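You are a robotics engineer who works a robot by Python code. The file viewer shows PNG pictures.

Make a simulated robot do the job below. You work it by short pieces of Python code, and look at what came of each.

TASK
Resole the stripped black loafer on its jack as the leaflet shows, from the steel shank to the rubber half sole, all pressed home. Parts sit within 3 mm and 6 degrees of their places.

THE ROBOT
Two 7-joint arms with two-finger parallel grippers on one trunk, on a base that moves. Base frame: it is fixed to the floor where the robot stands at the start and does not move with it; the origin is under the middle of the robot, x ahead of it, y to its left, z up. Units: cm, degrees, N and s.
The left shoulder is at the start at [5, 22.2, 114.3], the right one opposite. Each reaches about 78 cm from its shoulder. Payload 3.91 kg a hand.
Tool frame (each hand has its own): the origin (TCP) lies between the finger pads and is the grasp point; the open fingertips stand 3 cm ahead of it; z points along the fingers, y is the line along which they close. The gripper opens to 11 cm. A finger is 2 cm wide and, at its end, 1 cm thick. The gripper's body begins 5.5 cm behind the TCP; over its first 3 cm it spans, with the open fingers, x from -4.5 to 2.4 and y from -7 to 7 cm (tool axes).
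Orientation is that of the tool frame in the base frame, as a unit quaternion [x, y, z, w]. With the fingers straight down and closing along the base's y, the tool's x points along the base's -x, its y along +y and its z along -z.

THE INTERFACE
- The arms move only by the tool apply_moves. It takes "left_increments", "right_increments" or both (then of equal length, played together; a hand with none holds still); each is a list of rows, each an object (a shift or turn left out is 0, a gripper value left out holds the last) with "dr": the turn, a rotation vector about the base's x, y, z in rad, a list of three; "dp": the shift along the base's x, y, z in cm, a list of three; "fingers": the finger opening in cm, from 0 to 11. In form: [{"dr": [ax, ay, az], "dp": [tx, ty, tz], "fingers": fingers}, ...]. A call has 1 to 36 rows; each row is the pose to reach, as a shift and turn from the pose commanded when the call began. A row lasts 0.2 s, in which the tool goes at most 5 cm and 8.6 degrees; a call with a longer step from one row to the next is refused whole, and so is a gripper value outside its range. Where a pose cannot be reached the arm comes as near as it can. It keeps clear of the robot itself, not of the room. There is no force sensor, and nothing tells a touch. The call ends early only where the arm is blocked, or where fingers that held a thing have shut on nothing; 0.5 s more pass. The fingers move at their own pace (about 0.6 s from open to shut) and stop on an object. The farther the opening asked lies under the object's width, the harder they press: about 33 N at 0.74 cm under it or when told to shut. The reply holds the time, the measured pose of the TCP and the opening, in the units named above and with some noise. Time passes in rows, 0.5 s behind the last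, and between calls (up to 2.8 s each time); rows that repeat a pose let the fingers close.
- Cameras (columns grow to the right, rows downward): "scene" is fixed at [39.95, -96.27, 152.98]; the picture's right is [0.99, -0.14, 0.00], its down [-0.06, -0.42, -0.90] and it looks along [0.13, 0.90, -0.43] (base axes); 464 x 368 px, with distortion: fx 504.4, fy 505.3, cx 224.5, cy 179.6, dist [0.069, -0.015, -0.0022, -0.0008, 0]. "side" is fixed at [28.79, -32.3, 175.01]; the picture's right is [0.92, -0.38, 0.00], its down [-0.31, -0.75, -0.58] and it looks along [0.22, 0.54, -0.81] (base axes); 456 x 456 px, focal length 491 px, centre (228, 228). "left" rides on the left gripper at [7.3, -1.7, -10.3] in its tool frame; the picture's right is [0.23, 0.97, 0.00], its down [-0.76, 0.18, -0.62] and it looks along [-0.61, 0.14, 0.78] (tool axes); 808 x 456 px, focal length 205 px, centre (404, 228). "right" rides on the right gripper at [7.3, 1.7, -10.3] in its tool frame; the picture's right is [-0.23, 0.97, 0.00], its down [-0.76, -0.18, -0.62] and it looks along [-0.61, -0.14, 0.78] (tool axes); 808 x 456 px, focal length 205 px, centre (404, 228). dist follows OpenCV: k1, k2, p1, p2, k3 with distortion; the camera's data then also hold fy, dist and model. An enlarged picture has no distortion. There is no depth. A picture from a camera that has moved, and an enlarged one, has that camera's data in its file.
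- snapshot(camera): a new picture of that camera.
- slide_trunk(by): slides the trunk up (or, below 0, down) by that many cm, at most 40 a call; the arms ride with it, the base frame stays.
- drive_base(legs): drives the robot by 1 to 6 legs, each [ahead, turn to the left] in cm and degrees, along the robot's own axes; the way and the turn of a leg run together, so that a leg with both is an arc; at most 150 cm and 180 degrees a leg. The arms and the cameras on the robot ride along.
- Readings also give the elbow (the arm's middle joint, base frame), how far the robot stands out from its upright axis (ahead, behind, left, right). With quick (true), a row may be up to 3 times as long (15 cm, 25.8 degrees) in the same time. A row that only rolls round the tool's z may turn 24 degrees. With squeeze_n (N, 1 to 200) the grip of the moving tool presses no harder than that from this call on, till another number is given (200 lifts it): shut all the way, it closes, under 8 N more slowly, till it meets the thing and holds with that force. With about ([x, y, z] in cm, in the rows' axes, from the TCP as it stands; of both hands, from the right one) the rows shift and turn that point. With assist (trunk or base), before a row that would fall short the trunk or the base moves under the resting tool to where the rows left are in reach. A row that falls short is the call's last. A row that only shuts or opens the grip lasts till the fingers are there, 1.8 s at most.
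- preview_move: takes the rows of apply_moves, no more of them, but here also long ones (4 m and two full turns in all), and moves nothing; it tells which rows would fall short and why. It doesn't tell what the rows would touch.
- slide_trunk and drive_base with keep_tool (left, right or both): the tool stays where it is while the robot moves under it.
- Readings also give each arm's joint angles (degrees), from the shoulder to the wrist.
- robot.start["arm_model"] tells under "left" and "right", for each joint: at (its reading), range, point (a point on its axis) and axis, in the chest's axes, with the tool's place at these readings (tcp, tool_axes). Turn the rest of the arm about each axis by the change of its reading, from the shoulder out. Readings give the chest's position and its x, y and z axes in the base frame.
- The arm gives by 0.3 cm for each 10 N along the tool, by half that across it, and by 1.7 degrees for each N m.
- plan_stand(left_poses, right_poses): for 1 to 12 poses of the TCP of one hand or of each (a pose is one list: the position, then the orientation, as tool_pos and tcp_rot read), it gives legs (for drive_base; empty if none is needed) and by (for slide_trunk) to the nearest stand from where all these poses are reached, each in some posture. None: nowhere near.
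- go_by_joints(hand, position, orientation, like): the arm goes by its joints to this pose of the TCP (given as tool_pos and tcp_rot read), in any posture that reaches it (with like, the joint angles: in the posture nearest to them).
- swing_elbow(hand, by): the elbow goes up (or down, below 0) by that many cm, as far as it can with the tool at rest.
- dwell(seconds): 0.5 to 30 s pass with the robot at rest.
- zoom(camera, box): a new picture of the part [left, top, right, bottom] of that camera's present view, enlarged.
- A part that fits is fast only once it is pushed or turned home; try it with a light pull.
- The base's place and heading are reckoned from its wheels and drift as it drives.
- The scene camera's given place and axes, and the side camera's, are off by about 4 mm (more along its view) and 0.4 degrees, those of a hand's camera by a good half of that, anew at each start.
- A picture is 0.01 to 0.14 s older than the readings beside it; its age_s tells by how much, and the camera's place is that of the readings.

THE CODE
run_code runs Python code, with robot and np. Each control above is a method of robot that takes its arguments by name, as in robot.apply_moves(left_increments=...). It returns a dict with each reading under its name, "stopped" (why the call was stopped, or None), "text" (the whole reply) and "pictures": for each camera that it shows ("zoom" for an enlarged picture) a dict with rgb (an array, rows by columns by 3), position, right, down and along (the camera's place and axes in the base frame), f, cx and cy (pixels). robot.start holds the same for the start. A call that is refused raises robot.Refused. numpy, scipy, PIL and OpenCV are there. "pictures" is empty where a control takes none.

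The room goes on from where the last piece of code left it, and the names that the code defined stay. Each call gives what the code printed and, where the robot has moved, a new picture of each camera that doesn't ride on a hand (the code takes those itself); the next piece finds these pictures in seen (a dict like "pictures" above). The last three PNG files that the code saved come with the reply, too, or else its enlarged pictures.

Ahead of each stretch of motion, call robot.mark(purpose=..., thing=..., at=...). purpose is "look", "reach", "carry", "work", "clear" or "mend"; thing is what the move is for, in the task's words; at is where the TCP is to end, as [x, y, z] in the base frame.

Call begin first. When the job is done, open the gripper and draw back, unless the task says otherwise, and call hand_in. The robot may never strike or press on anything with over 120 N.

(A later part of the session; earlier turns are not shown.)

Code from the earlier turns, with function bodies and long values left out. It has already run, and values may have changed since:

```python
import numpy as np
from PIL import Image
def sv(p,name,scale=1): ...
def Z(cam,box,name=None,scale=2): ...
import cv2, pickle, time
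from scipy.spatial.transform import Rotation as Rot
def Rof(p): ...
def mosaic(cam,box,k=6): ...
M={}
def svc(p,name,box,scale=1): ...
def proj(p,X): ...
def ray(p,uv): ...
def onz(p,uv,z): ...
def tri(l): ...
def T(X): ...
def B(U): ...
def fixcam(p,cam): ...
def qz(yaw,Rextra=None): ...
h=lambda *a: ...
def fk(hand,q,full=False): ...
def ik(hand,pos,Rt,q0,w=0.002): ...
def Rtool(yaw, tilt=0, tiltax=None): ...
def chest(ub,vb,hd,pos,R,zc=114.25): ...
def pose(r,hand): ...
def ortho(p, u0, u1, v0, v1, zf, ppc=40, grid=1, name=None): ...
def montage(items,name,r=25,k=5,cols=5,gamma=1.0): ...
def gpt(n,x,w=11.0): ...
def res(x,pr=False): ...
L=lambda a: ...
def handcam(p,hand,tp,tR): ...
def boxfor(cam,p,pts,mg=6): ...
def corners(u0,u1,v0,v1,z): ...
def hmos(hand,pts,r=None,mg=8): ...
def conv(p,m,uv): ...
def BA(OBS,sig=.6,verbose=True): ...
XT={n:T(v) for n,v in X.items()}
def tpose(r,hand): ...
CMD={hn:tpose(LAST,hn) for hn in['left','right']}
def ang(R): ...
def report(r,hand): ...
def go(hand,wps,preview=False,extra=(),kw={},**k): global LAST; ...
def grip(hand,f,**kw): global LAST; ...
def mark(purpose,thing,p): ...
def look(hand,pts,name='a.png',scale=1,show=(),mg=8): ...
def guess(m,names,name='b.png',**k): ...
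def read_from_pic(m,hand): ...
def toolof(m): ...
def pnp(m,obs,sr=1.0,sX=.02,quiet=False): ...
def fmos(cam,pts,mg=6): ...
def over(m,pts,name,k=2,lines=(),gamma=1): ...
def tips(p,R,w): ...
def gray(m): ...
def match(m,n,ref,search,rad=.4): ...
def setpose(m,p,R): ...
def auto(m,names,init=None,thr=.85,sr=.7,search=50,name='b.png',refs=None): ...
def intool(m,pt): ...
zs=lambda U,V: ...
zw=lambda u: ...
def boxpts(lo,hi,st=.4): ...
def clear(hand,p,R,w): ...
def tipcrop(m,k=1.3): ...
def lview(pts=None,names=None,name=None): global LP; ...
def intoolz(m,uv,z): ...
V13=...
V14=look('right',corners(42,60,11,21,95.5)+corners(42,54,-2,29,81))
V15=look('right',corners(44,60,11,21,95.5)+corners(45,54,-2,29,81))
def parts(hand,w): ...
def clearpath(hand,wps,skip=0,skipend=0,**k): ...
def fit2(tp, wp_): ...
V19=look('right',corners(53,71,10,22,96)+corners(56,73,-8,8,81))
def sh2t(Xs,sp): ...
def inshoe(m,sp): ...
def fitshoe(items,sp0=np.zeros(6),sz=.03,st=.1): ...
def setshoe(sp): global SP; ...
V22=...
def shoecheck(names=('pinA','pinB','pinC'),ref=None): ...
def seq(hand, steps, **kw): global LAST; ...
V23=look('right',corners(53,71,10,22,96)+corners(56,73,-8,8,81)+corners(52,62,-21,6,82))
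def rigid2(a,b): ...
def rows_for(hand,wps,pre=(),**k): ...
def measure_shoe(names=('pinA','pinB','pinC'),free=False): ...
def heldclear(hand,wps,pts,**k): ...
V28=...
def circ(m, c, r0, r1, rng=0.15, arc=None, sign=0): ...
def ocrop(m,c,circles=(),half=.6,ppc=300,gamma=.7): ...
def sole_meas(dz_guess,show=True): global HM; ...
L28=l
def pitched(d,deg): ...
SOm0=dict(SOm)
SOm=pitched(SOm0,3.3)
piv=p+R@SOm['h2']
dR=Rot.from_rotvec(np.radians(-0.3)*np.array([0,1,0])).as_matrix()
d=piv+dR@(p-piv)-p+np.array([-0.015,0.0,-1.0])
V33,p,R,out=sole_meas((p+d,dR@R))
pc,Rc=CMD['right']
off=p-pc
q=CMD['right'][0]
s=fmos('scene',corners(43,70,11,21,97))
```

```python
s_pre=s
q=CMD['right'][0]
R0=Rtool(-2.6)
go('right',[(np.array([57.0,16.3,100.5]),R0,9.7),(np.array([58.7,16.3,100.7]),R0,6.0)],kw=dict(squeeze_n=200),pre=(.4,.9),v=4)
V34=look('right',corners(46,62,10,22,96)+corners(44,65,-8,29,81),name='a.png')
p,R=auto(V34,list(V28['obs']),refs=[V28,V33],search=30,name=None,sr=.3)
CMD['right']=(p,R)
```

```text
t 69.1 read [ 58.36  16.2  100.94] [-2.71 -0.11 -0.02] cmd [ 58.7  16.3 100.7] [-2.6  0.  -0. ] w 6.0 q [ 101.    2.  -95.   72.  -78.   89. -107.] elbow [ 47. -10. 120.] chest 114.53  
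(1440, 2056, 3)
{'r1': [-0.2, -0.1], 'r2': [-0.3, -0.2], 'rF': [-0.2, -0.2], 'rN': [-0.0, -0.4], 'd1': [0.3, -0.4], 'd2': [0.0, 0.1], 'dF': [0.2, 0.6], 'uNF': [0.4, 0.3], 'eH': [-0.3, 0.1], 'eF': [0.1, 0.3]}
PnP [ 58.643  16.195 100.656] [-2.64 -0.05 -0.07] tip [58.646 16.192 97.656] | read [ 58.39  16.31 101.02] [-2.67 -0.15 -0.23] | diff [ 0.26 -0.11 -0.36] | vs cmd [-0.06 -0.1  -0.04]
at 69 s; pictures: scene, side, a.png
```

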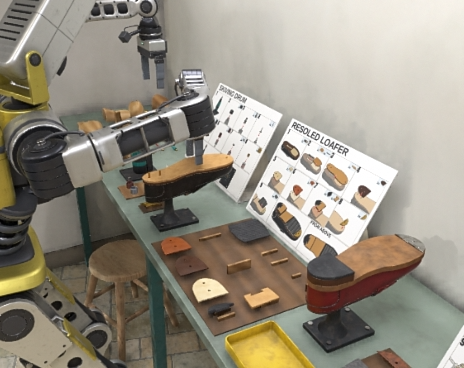

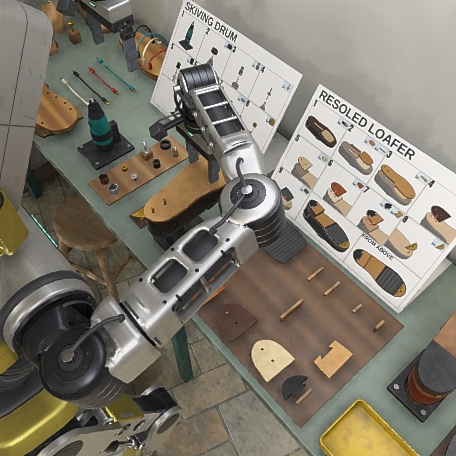

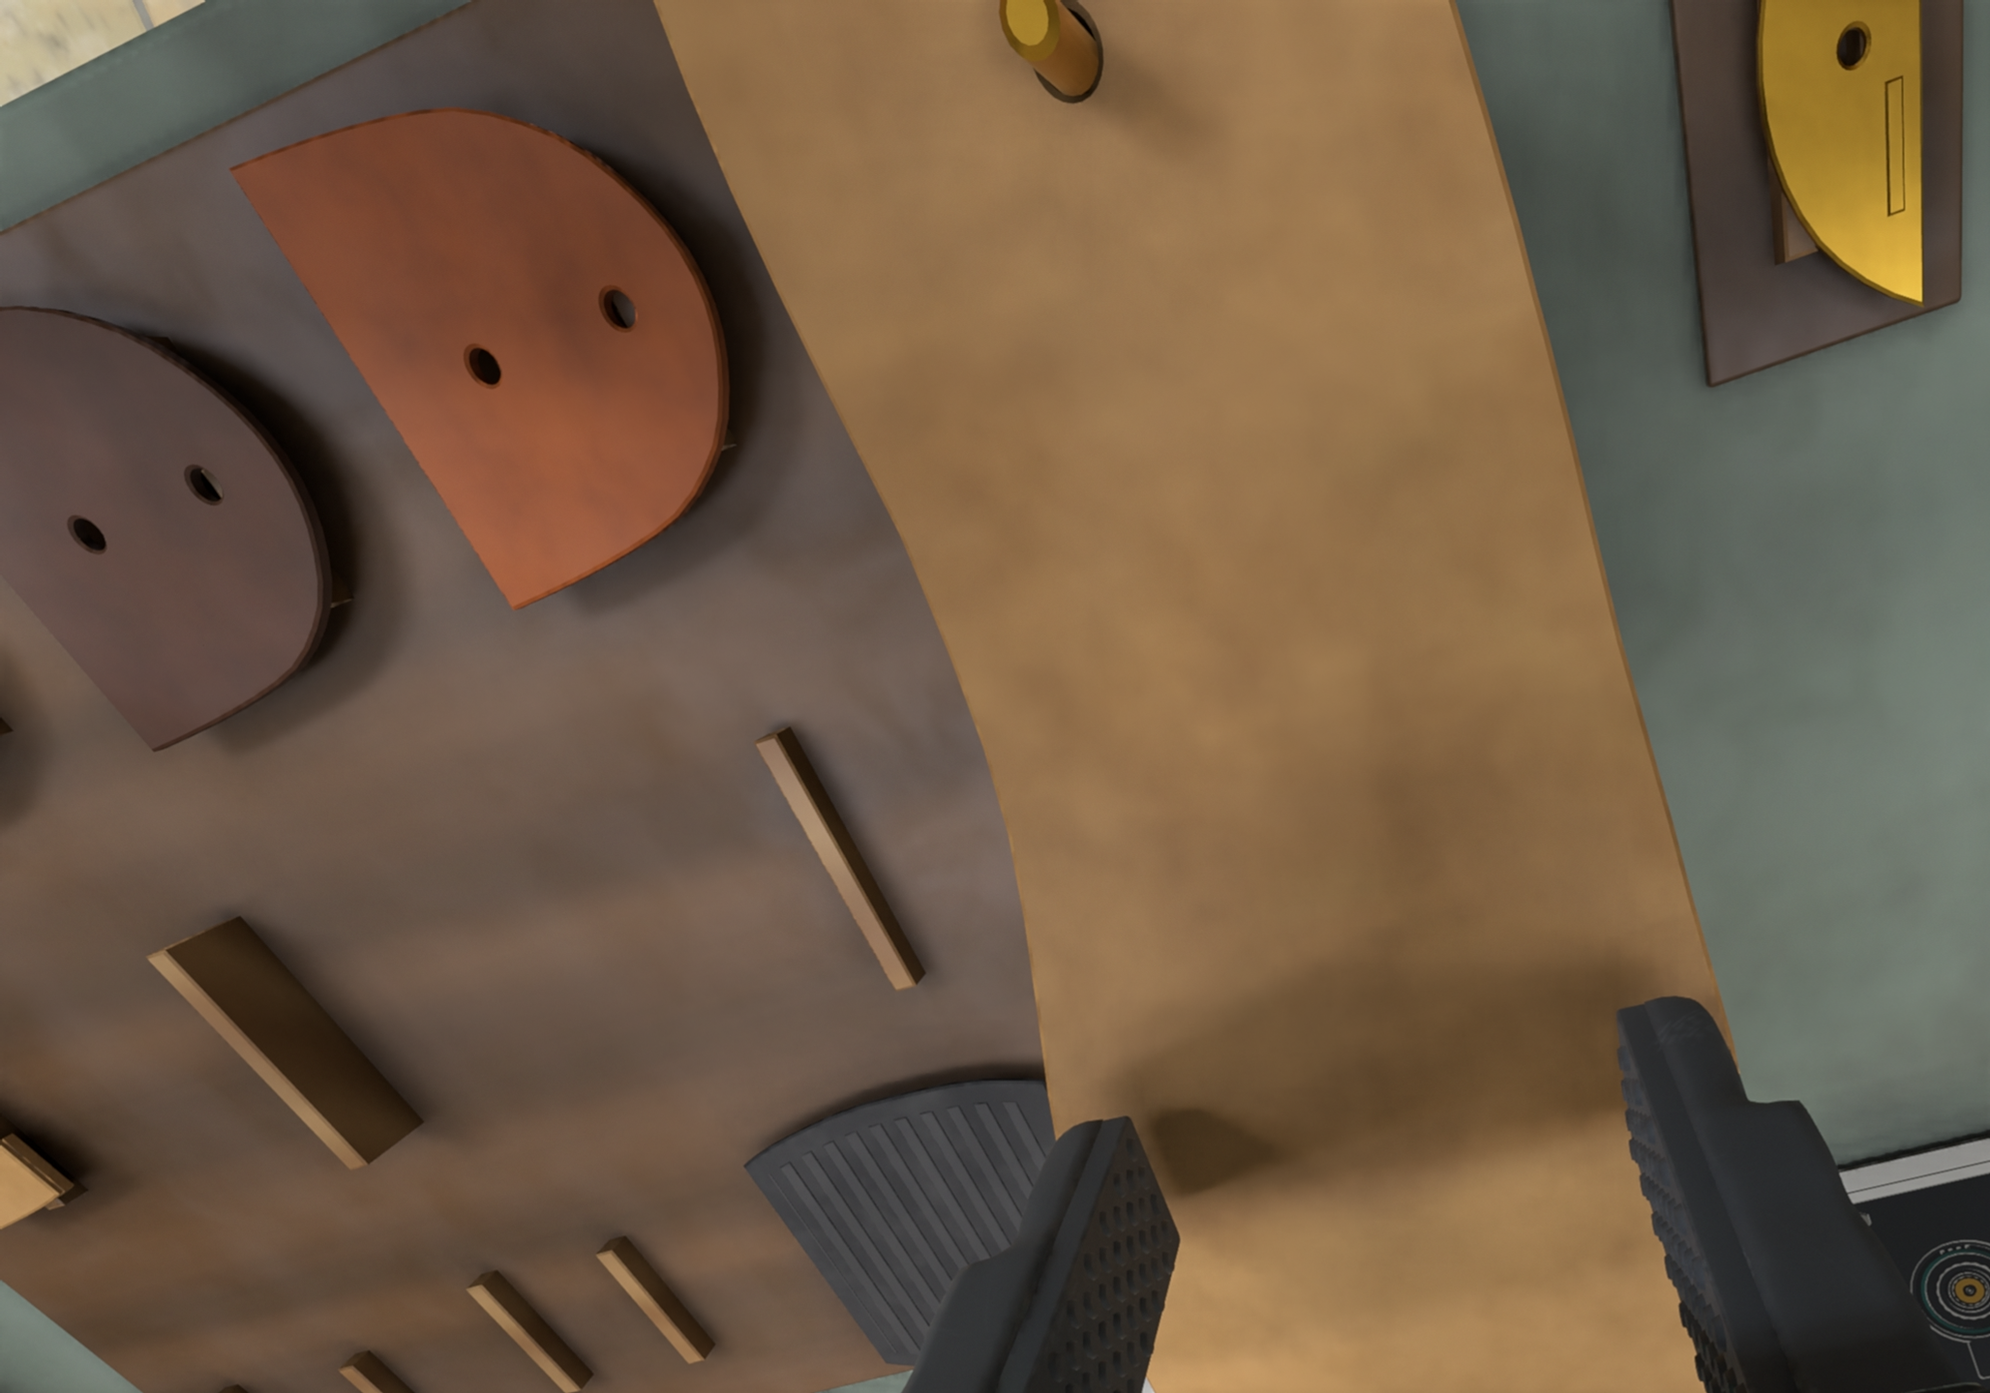

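```python
q=CMD['right'][0].copy();zc=96.57+3.08
mark('work','outsole',[q[0],q[1],zc])
at=lambda z:np.array([q[0],q[1],z])
s_pre=fmos('scene',corners(43,70,11,21,97))
seq('right',[(at(zc+.5),None),(at(zc+.1),None),(at(zc-.3),None),(at(zc-.65),None),(at(zc-.97),None)])
V35=look('right',corners(46,62,10,22,96)+corners(44,65,-8,29,81),name=None)
p,R=auto(V35,list(V28['obs']),refs=[V28,V34],search=30,name=None,sr=.3,init=(at(zc),CMD['right'][1]))
s=fmos('scene',corners(43,70,11,21,97));over(s,[],'c.png',2.7,gamma=.7)
def shift(m0,m1,pt,r=22):
    uv=proj(m0,B(np.array(pt,float)));x,y=int(uv[0]),int(uv[1])
    a=gray(m0).mean(2).astype(np.float32)[y-r:y+r,x-r:x+r];b=gray(m1).mean(2).astype(np.float32)[y-r-8:y+r+8,x-r-8:x+r+8]
    c=cv2.matchTemplate(cv2.resize(b,None,fx=8,fy=8,interpolation=cv2.INTER_CUBIC),cv2.resize(a,None,fx=8,fy=8,interpolation=cv2.INTER_CUBIC),cv2.TM_CCOEFF_NORMED);_,mx,_,l_=cv2.minMaxLoc(c)
    k=np.linalg.norm(B(np.array(pt,float))-m0['C'])/m0['f']
    return ((np.array(l_)/8-8)*k).round(3),round(mx,2)
for n,pt in [('A',XT['pinA']),('B',XT['pinB']),('C',XT['pinC']),('heel',[43.6,15.9,94.7]),('toe',[69.5,13,96.4])]:
    try: print(n,shift(s_pre,s,pt,12))
    except Exception as e: print(n,e)
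```

```text
t 70.3 read [58.43 16.3  99.95] [-2.71 -0.25  0.07] cmd [58.64 16.2  98.68] [-2.64 -0.05 -0.07] w 6.0 q [ 100.    1.  -96.   72.  -79.   88. -107.] elbow [ 47. -10. 119.] chest 114.5  
(1478, 2133, 3)
{'r1': [0.1, -0.1], 'r2': [-0.2, 0.1], 'rF': [0.1, 0.1], 'rN': [-0.2, -0.1], 'd1': [0.4, -0.3], 'd2': [-0.2, 0.2], 'dF': [-0.1, -0.0], 'uNF': [0.0, -0.0], 'eH': [0.0, 0.1], 'eF': [-0.0, -0.1]}
PnP [58.705 16.262 99.649] [-2.65 -0.15  0.02] tip [58.713 16.263 96.649] | read [ 58.35  16.35 100.08] [-2.63 -0.23 -0.04] | diff [ 0.35 -0.08 -0.43] | vs cmd [0.06 0.07 0.97]
A (array([0.   , 0.006]), 1.0)
B (array([0.   , 0.006]), 1.0)
C (array([0.   , 0.006]), 1.0)
heel (array([0.006, 0.006]), 1.0)
toe (array([0., 0.]), 1.0)
at 70 s; pictures: scene, side, c.png
```

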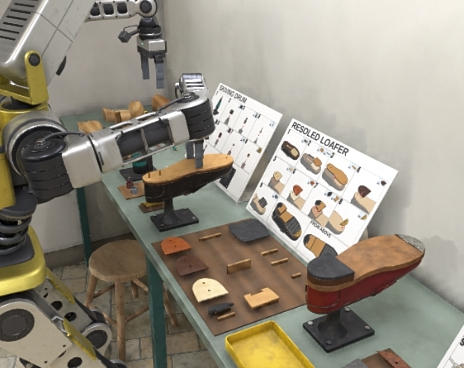

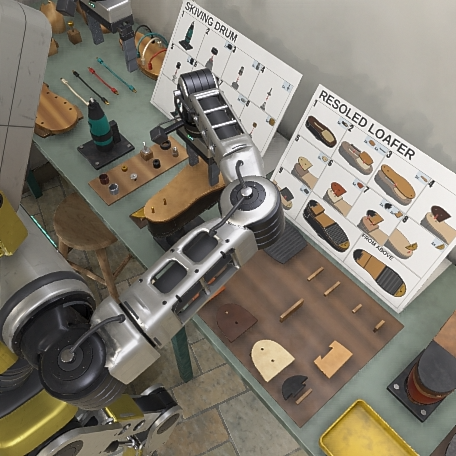

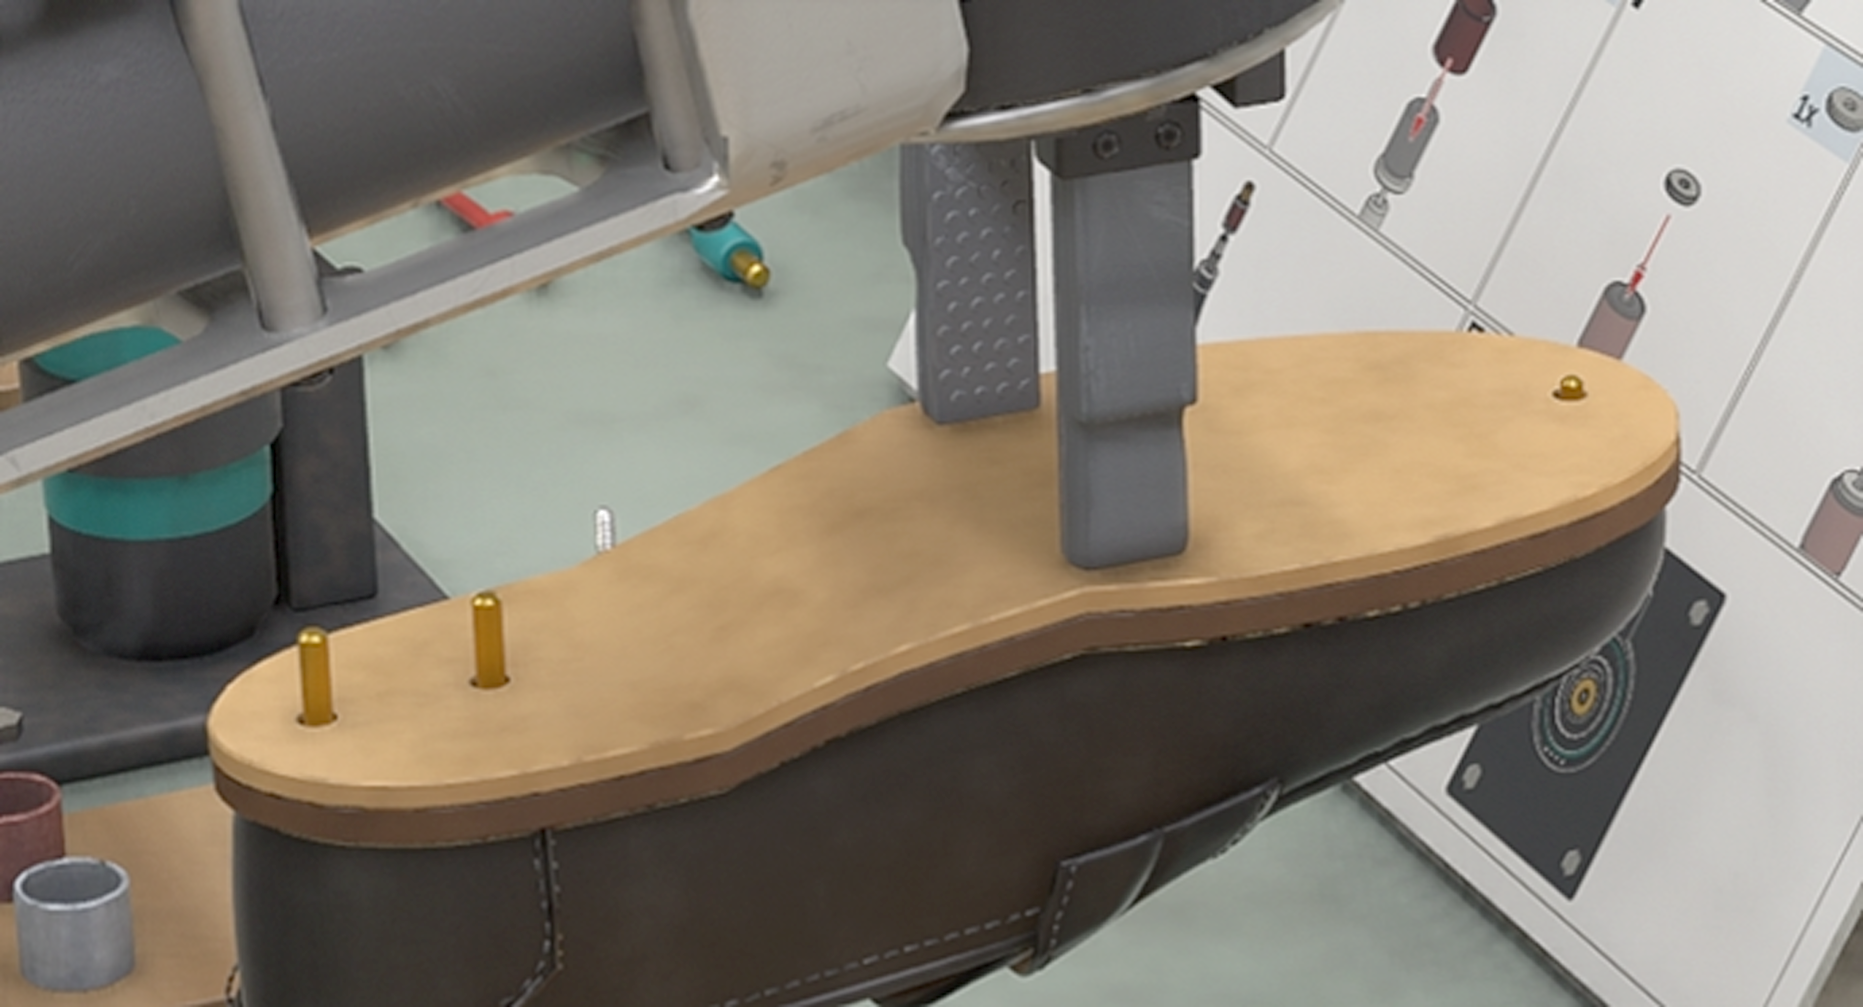

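```python
mark('work','outsole',[56.5,16.28,99.45])
q=CMD['right'][0].copy()
g=np.array([56.5-.08,16.277-.03,99.15])
seq('right',[(at(zc-.5),None),(at(zc),None),(at(zc+.45),None),(np.array([58.1,16.22,zc+.6]),8.0),(np.array([57.2,16.24,zc+.6]),9.9),(np.array([g[0]+.1,g[1],zc+.5]),9.9),(np.array([g[0],g[1],zc+.1]),None),(np.array([g[0],g[1],zc-.3]),None),(g,None)],squeeze_n=200)
V36=look('right',corners(46,62,10,22,96)+corners(44,65,-8,29,81),name=None)
p,R=auto(V36,list(V28['obs']),refs=[V28,V34],search=30,name=None,sr=.3)
```

```text
t 72.5 read [56.06 16.36 99.61] [-2.71  0.   -0.  ] cmd [56.42 16.25 99.15] [-2.64 -0.05 -0.07] w 9.88 q [ 101.    3.  -97.   78.  -78.   87. -102.] elbow [ 47. -11. 120.] chest 114.37  
(1597, 2029, 3)
{'r1': [0.3, -0.3], 'r2': [-0.5, 0.1], 'rF': [-0.2, -0.0], 'rN': [-0.1, -0.0], 'd1': [0.8, -0.1], 'd2': [-0.1, 0.1], 'dF': [-0.0, 0.1], 'uNF': [-0.1, 0.0], 'eH': [-0.0, 0.2], 'eF': [0.1, -0.1]}
PnP [56.432 16.345 99.229] [-2.64  0.06 -0.06] tip [56.429 16.342 96.229] | read [56.14 16.52 99.64] [-2.6  -0.01 -0.13] | diff [ 0.29 -0.17 -0.41] | vs cmd [0.01 0.1  0.08]
at 73 s; pictures: scene, side, 878_zoom.png, 879_zoom.png, 880_zoom.png
```

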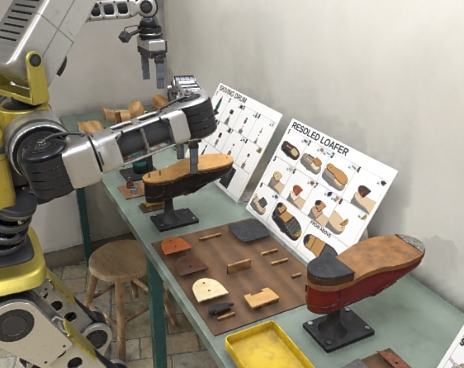

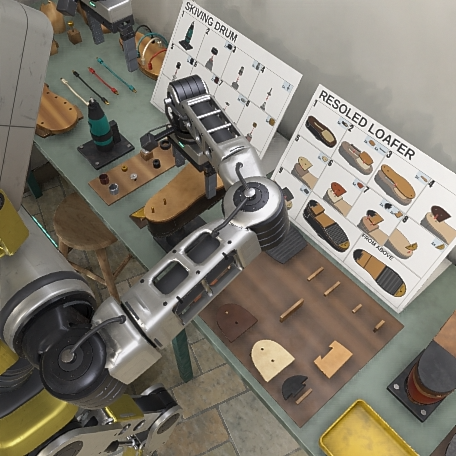

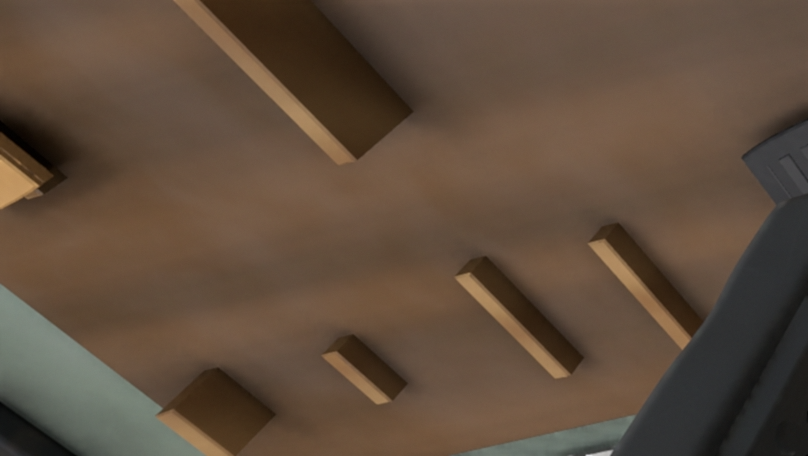

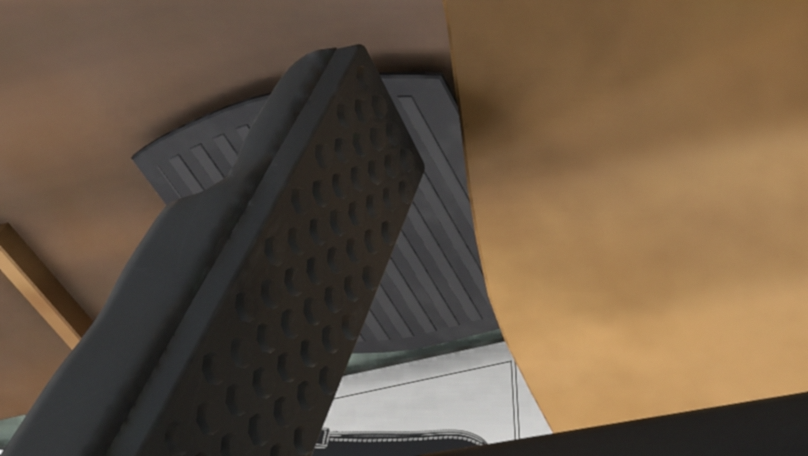

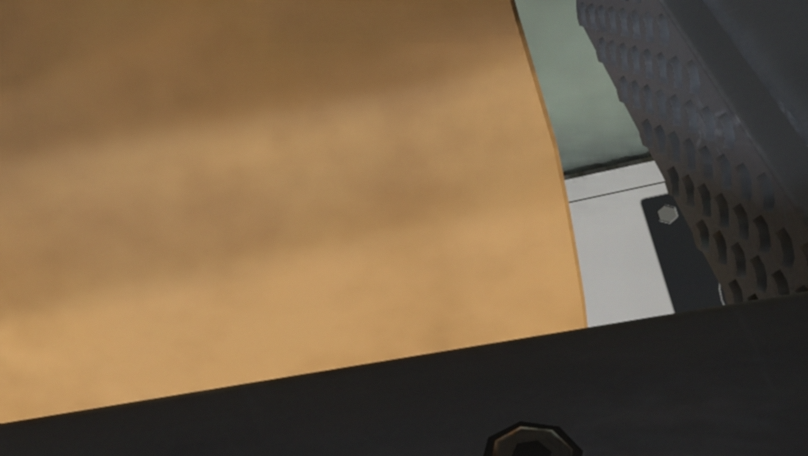

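```python
CMD['right']=(p,R);g=p+[0,-.04,-.05]
s_pre=fmos('scene',corners(43,70,11,21,97)+corners(43,70,11,21,92))
seq('right',[(g,None),(g,0),(g+[0,0,.15],None),(g+[0,0,.35],None)],squeeze_n=4)
s=fmos('scene',corners(43,70,11,21,97)+corners(43,70,11,21,92));over(s,[],'c.png',2.7,gamma=.7)
V37=look('right',corners(46,62,10,22,96)+corners(44,65,-8,29,81),name=None)
p,R=auto(V37,list(V28['obs']),refs=[V28,V36],search=30,name=None,sr=.3)
for n,pt in [('A',XT['pinA']),('B',XT['pinB']),('C',XT['pinC']),('heel',[43.6,15.9,94.7]),('toe',[69.5,13,96.4])]:
    try: print(n,shift(s_pre,s,pt,12))
    except Exception as e: print(n,e)
```

```text
t 74.7 read [56.07 16.32 99.74] [-2.47  0.13 -0.09] cmd [56.43 16.3  99.53] [-2.64  0.06 -0.06] w 8.72 q [ 101.    3.  -96.   78.  -78.   87. -102.] elbow [ 47. -11. 120.] chest 114.37  
(1589, 2025, 3)
{'r1': [-0.1, 0.1], 'r2': [0.2, 0.1], 'rF': [-0.2, 0.1], 'rN': [0.1, -0.1], 'd1': [-0.1, -0.0], 'd2': [0.1, -0.1], 'dF': [-0.1, -0.1], 'uNF': [0.0, 0.0], 'eH': [0.0, -0.1], 'eF': [-0.0, 0.0]}
PnP [56.45  16.223 99.415] [-2.52  0.13 -0.08] tip [56.444 16.219 96.415] | read [56.09 16.38 99.81] [-2.39  0.13 -0.18] | diff [ 0.36 -0.16 -0.4 ] | vs cmd [ 0.02 -0.08 -0.11]
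A (array([ 0.   , -0.245]), 0.9)
B (array([0.017, 0.017]), 0.95)
C (array([ 0.084, -0.169]), 0.85)
heel (array([ 0.04 , -0.291]), 0.94)
toe (array([-0.006, -0.054]), 0.95)
at 75 s; pictures: scene, side, c.png
```

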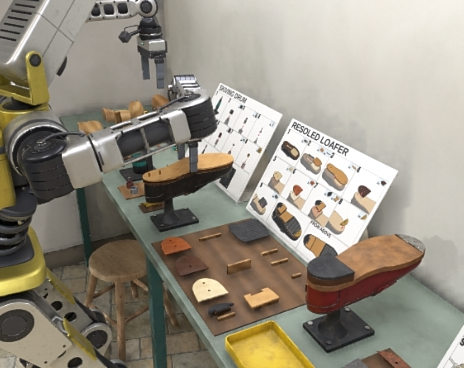

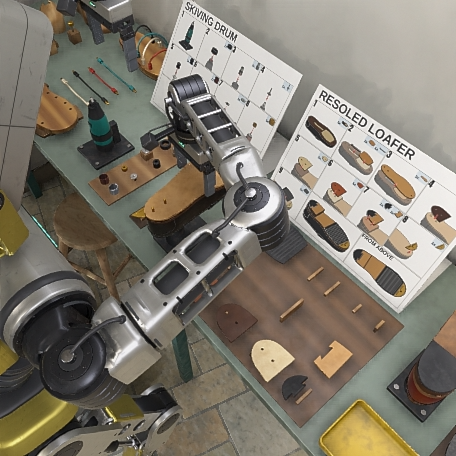

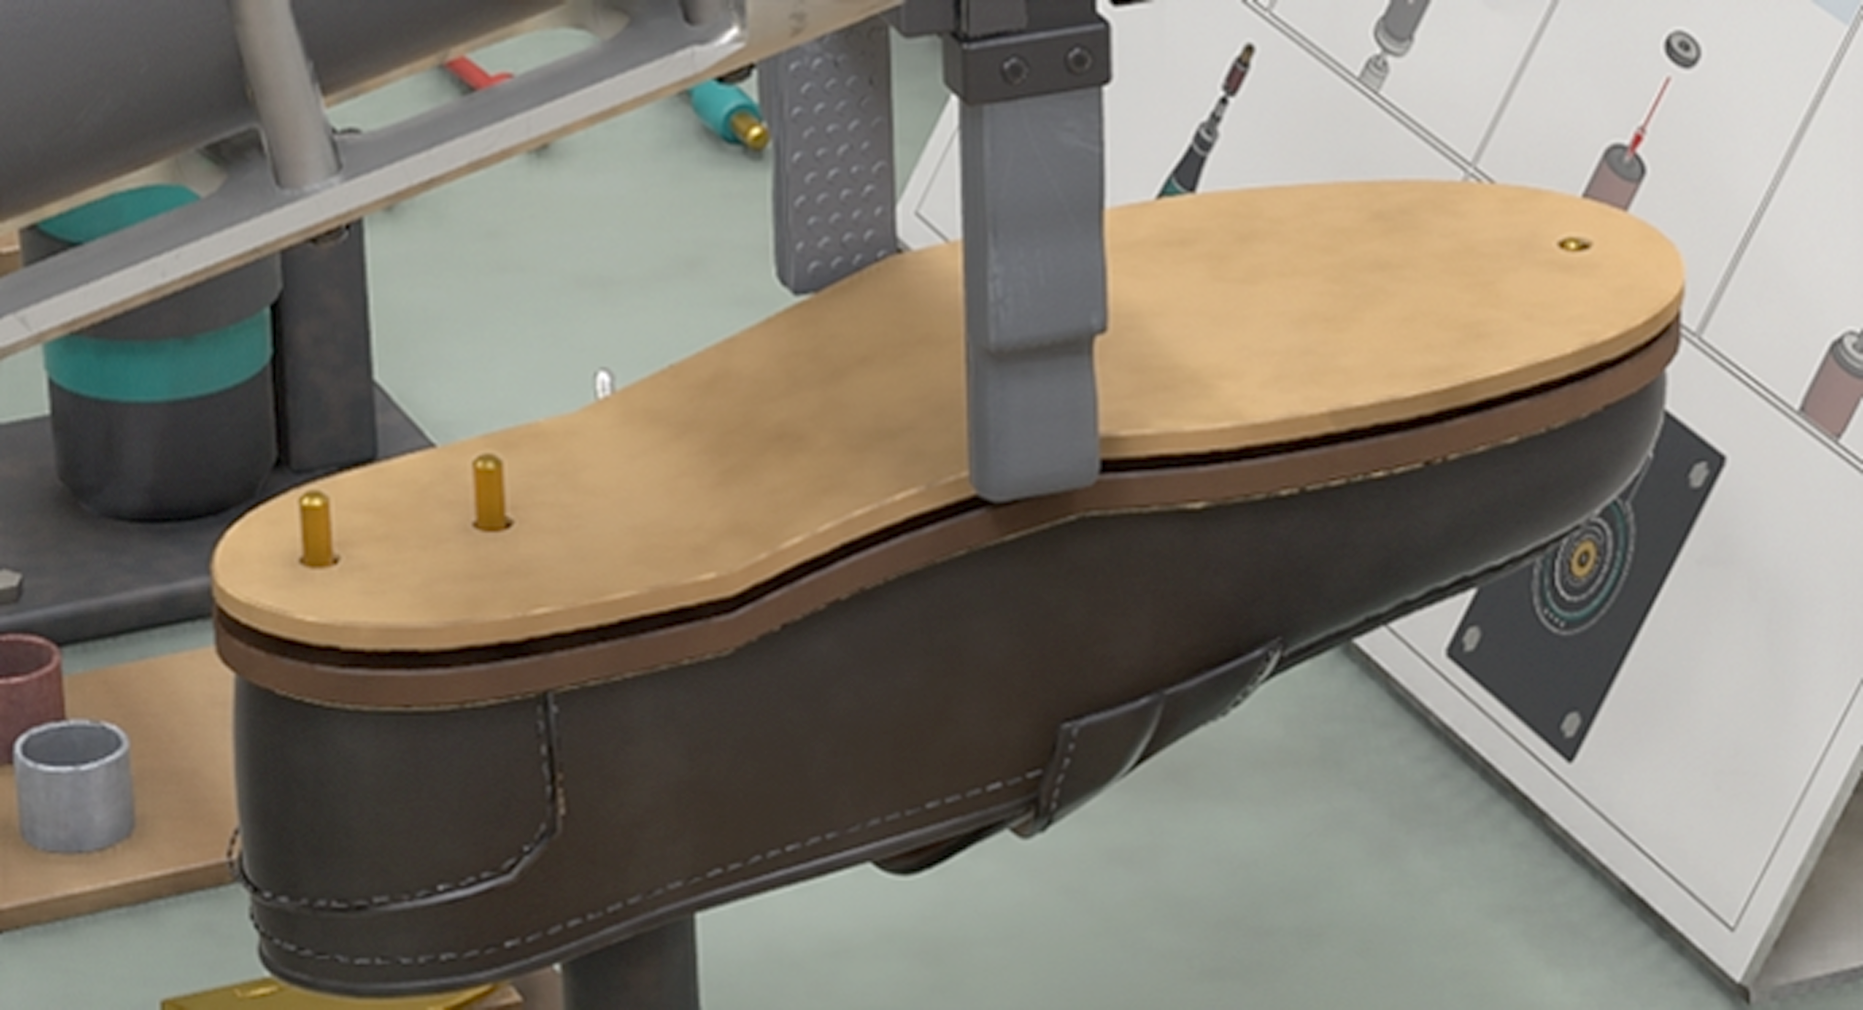

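```python
m=mosaic('side',[270,80,456,320]);print(m['rgb'].shape);sv(m,'a.png',1.35)
m=mosaic('scene',[240,110,405,275]);print(m['rgb'].shape);sv(m,'b.png',1.8)
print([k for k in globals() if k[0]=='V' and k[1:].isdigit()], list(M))
```

```text
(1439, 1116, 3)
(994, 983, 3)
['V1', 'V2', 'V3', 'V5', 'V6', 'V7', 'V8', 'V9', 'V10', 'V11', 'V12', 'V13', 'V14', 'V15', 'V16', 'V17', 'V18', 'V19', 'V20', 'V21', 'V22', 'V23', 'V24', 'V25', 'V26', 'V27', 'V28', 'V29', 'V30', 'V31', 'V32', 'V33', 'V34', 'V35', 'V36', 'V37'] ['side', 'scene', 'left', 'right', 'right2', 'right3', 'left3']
at 75 s; pictures: a.png, b.png
```

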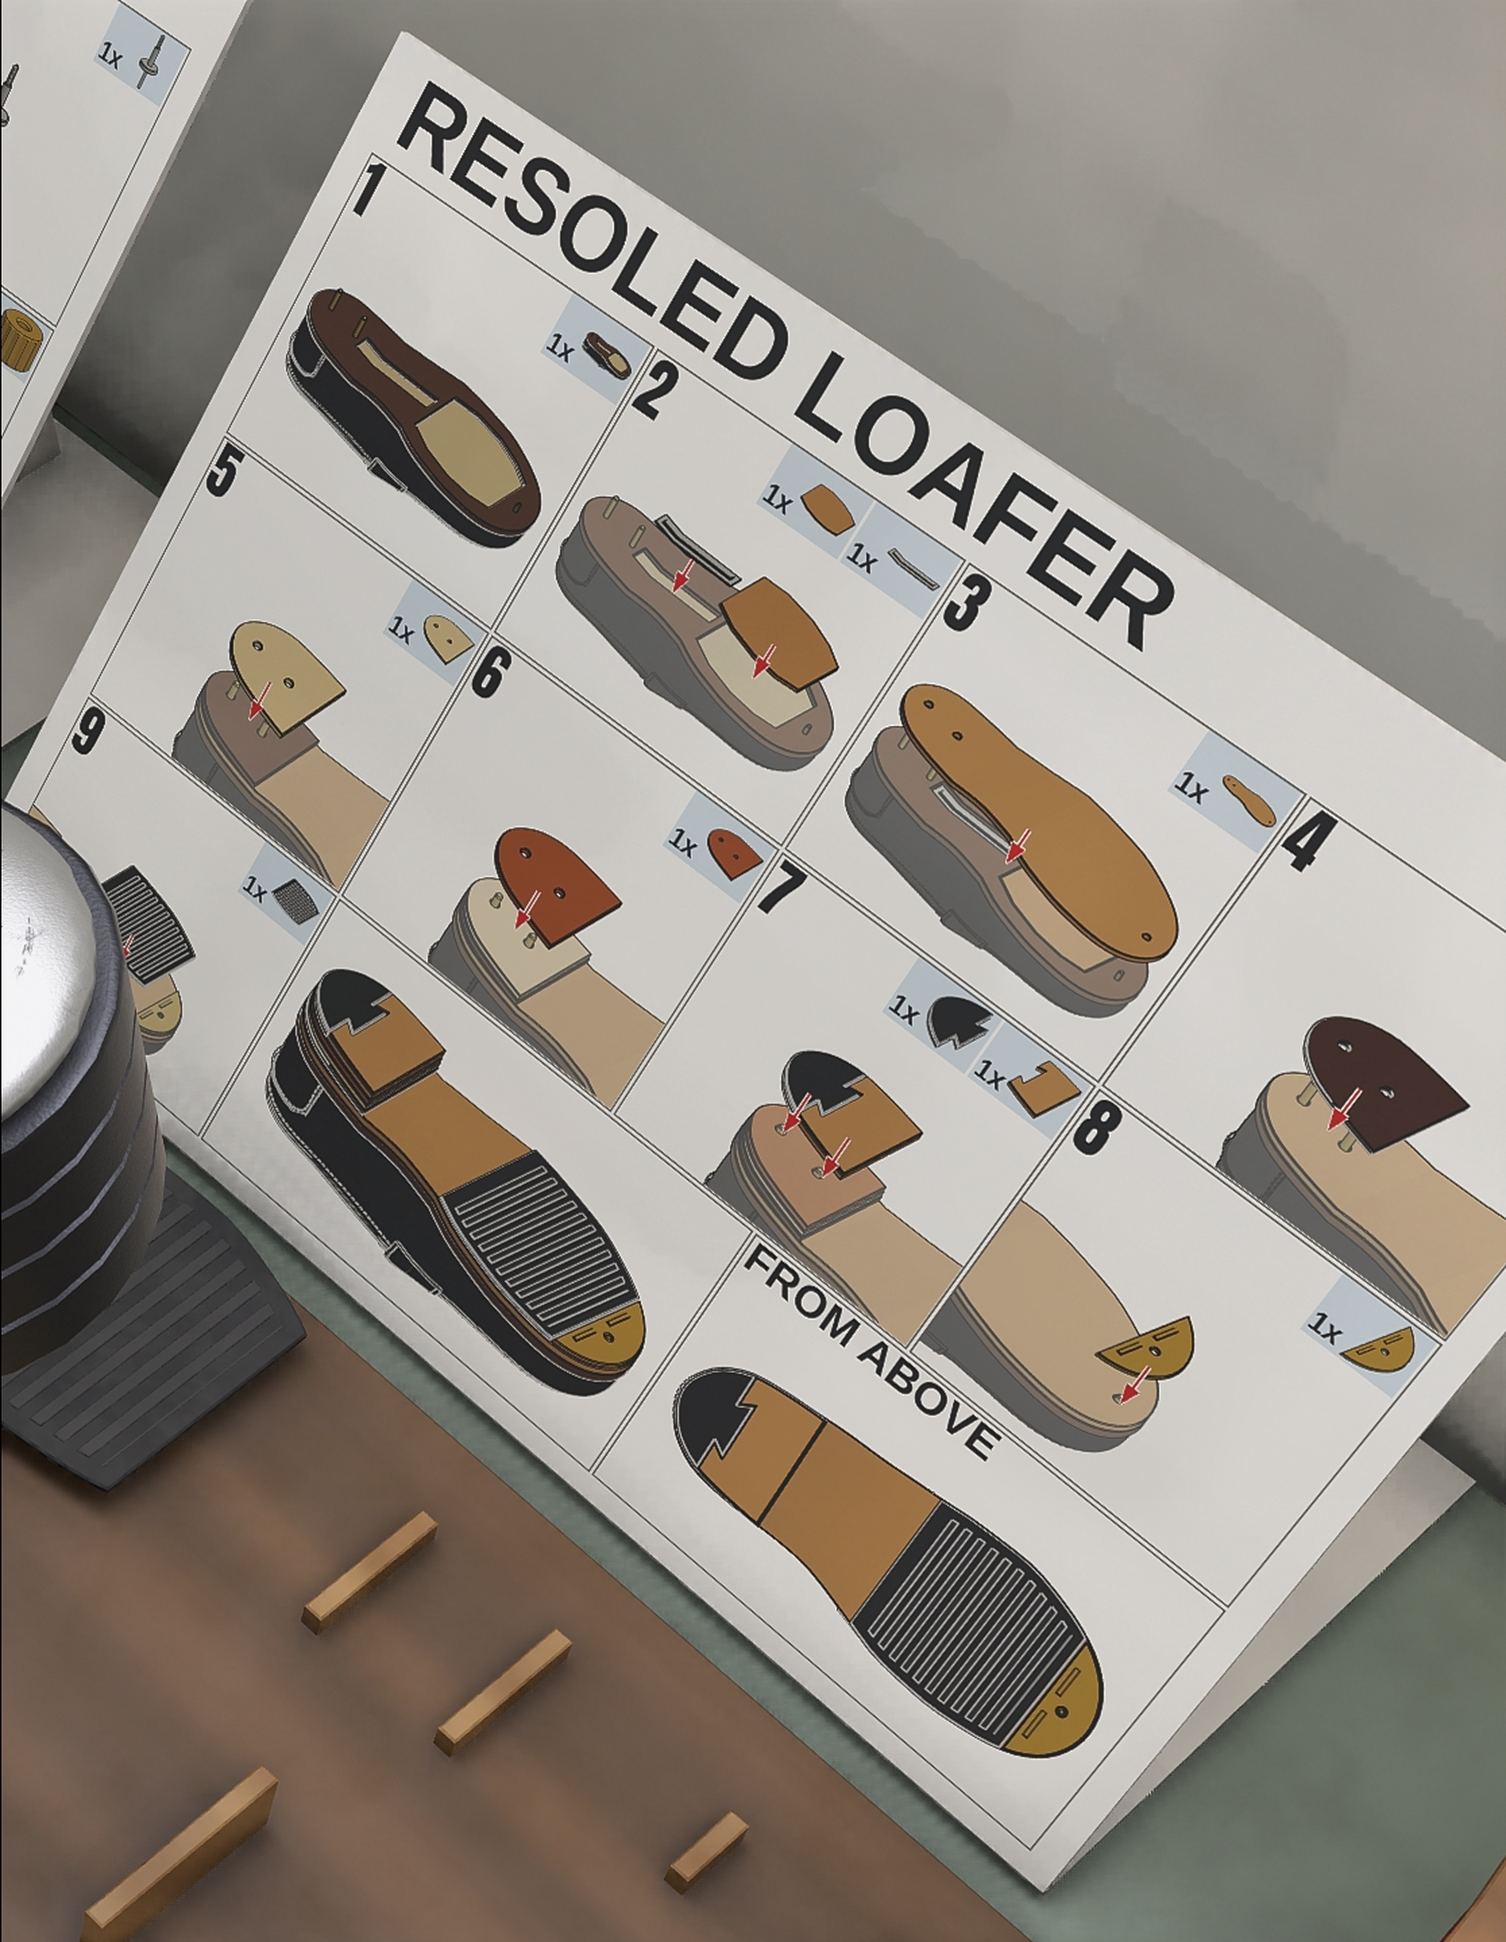

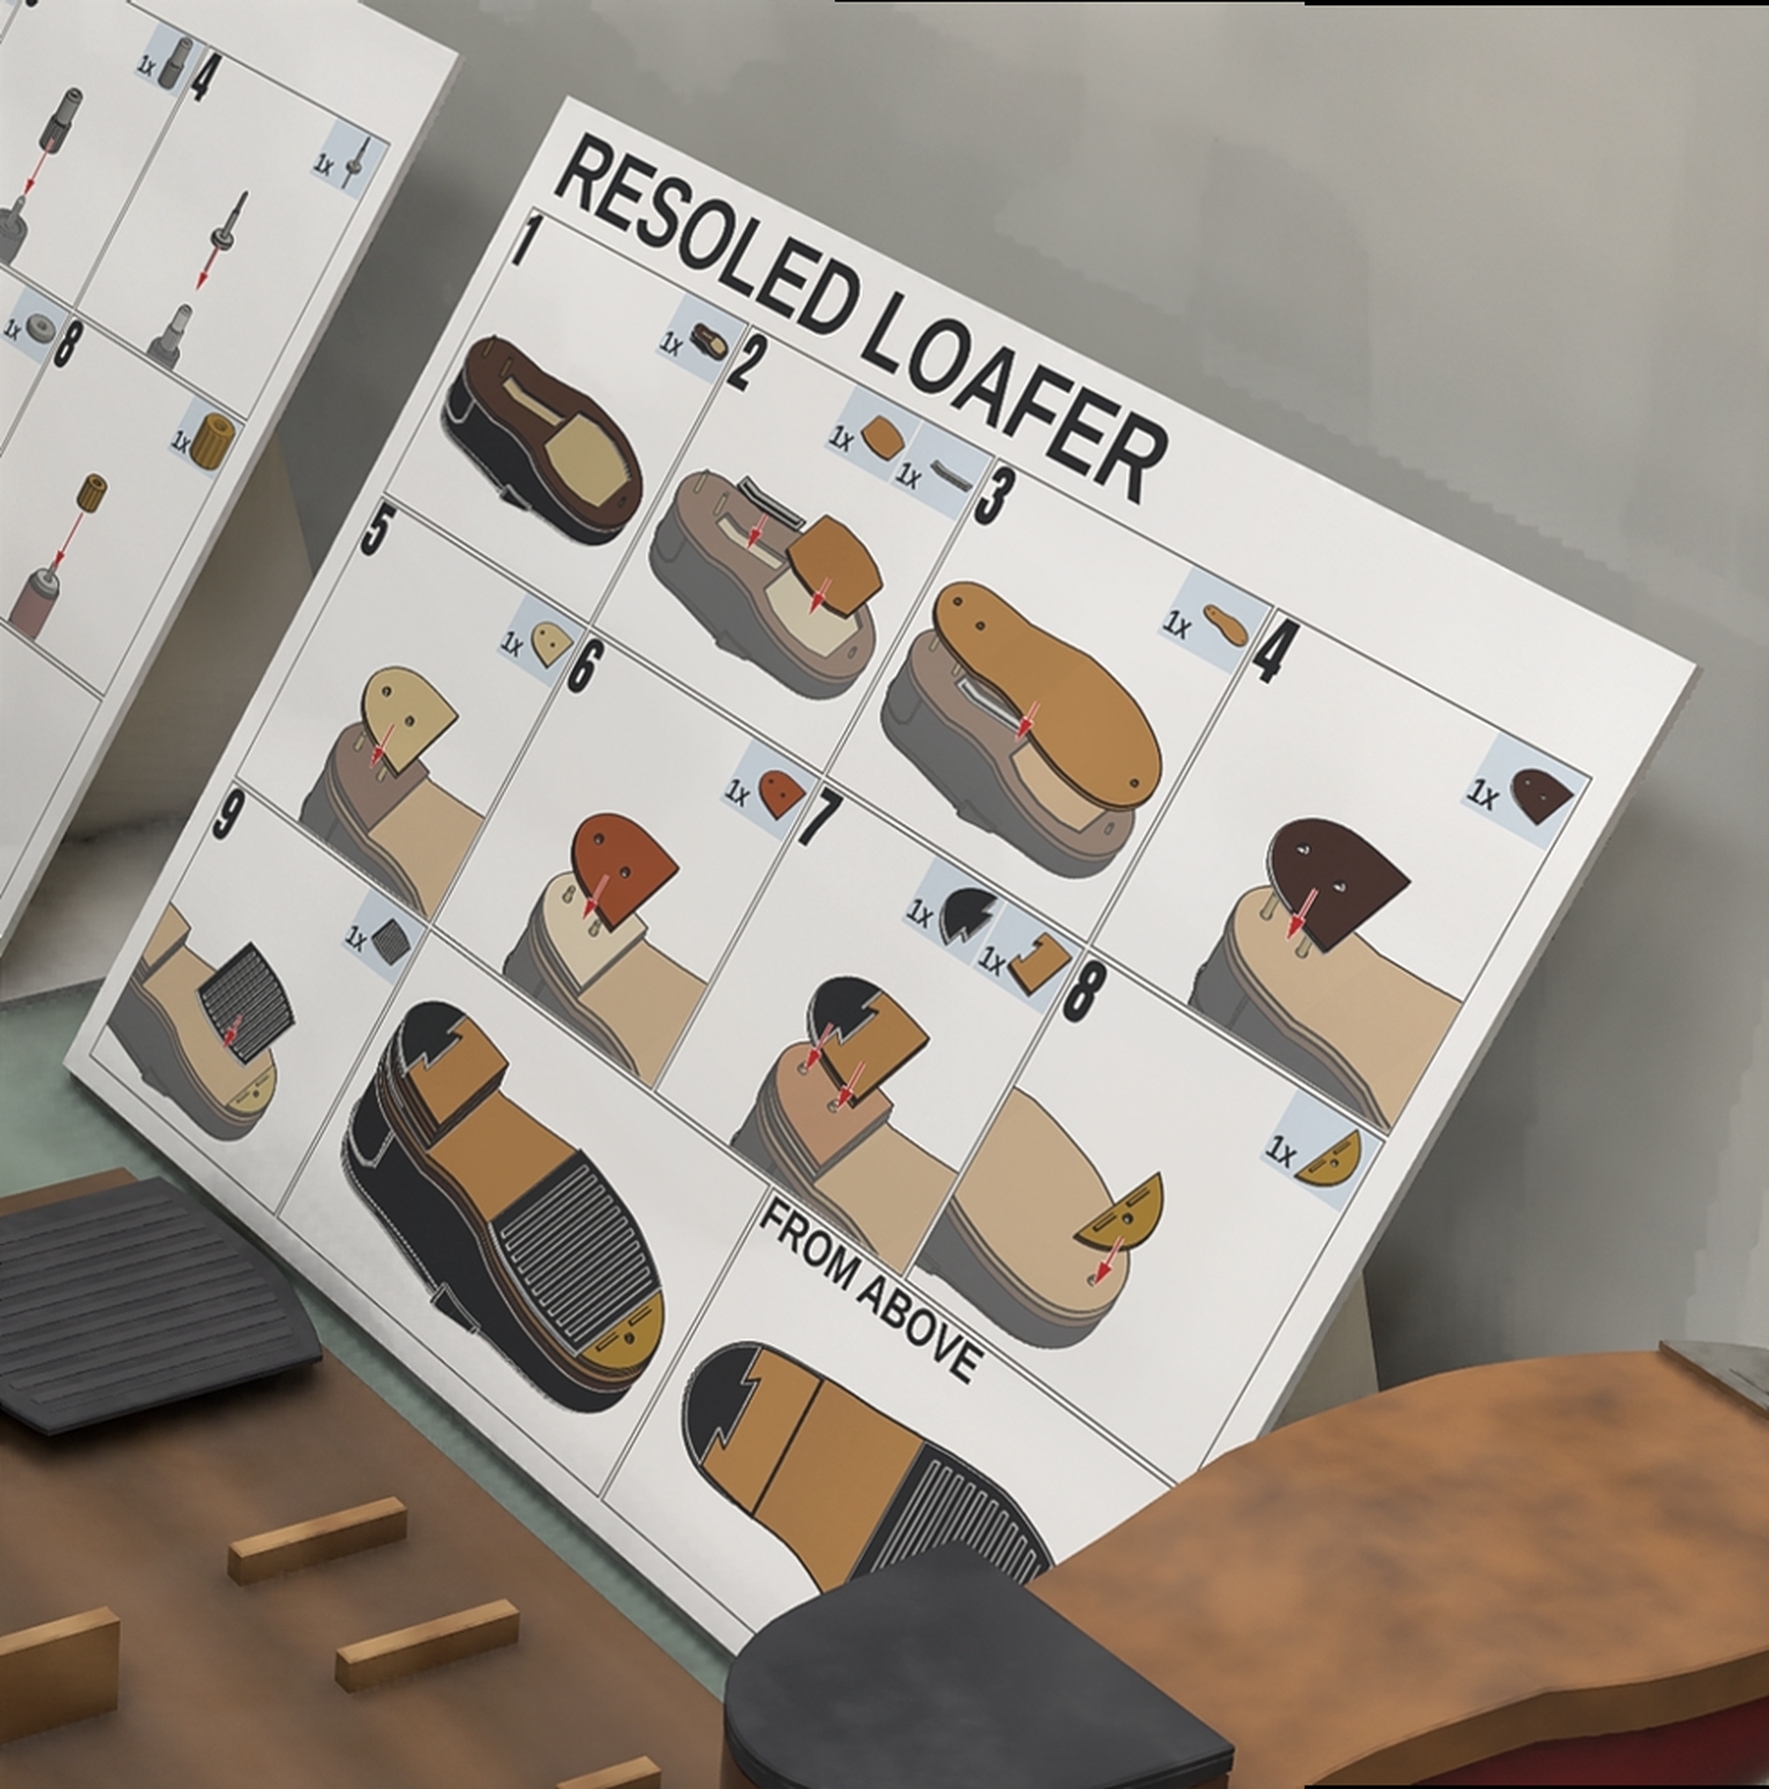

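```python
for i in range(9,38):
    V=globals().get('V%d'%i)
    if V is None: continue
    try:
        pp,RR=toolof(V);print(i,V['rgb'].shape,np.round(pp,2),ang(RR))
    except Exception as e: print(i,e)
```

```text
9 (1795, 1457, 3) [56.53  4.78 86.18] [-45.81  12.78  12.94]
10 (1433, 1498, 3) [ 49.89  16.33 100.56] [0.11 5.55 0.32]
11 (1593, 1648, 3) [49.54 16.32 97.72] [-0.39  4.03  0.12]
12 (1602, 1657, 3) [49.62 16.28 97.6 ] [-0.38  4.06  0.16]
13 (782, 808, 3) [49.34 16.31 97.88] [-0.27  3.94  0.06]
14 (1598, 2292, 3) [52.35 17.29 98.58] [  1.66 -14.55   7.97]
15 (1619, 2079, 3) [52.49 17.22 98.02] [  1.59 -14.84   8.  ]
16 (1847, 1929, 3) [ 67.11 -14.46  86.79] [-91.33   0.07   0.37]
17 (1898, 2541, 3) [ 67.04 -14.09  83.84] [-91.43  -0.21  -0.3 ]
18 (1897, 2547, 3) [ 67.05 -14.08  83.8 ] [-91.38  -0.24  -0.32]
19 (1641, 1620, 3) [ 62.57  16.44 100.56] [-0.13 -0.25 -0.11]
20 (1670, 1705, 3) [62.89 16.03 99.32] [ 0.22 -0.3  -0.05]
21 (1683, 1694, 3) [62.76 16.09 99.16] [ 0.24 -0.29 -0.08]
22 (1247, 1121, 3) [62.29 16.11 99.71] [ 0.19 -0.05  0.34]
23 (1710, 2405, 3) [62.28 15.89 99.08] [ 0.13 -0.22  0.06]
24 (1797, 2722, 3) [56.92 -7.4  86.87] [-93.47  -0.41  -0.19]
25 (1691, 2950, 3) [57.   -7.17 85.34] [-93.39  -0.16   0.01]
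26 (1691, 2953, 3) [56.99 -7.17 85.34] [-93.37  -0.21   0.05]
27 (1614, 2601, 3) [56.91 -7.24 87.4 ] [-93.45  -0.02   0.11]
28 (1549, 1890, 3) [ 56.55  16.3  102.  ] [-2.65  0.02  0.1 ]
29 (1367, 1920, 3) [ 56.53  16.22 101.23] [-2.68  0.22 -0.34]
30 (1380, 1948, 3) [ 56.53  16.26 100.52] [-2.71  0.26 -0.31]
31 (1386, 1971, 3) [ 56.58  16.34 100.32] [-2.64  0.24 -0.33]
32 (1351, 2037, 3) [ 56.38  16.25 100.34] [-2.7  -2.73 -0.23]
33 (1374, 2128, 3) [56.33 16.28 99.39] [-2.69 -3.31 -0.05]
34 (1440, 2056, 3) [ 58.64  16.2  100.66] [-2.64 -0.05 -0.07]
35 (1478, 2133, 3) [58.71 16.26 99.65] [-2.65 -0.15  0.02]
36 (1597, 2029, 3) [56.43 16.34 99.23] [-2.64  0.06 -0.06]
37 (1589, 2025, 3) [56.45 16.22 99.41] [-2.52  0.13 -0.08]
at 75 s; pictures: none, as the robot has not moved
```

```python
gm=lambda im,g=.6:(255*(im/255.)**g).astype(np.uint8)
ims=[gm(ortho(V,49,68,11,21.5,lambda U,V_:zw(U),ppc=60,grid=0)) for V in (V22,V23,L28)]
Image.fromarray(np.hstack(ims)).save('a.png')
ims=[gm(ortho(V,48,58,14.5,18,lambda U,V_:zw(U),ppc=110,grid=0)) for V in (V13,V14,V15,V19,V23)]
Image.fromarray(np.hstack(ims)).save('b.png')
c=XT['pinB'].copy();c[2]=94.9
Image.fromarray(np.hstack([ocrop(V,c,ppc=400) for V in (V34,V35,V36)])).save('c.png')
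```

```text
at 75 s; pictures: a.png, b.png, c.png
```

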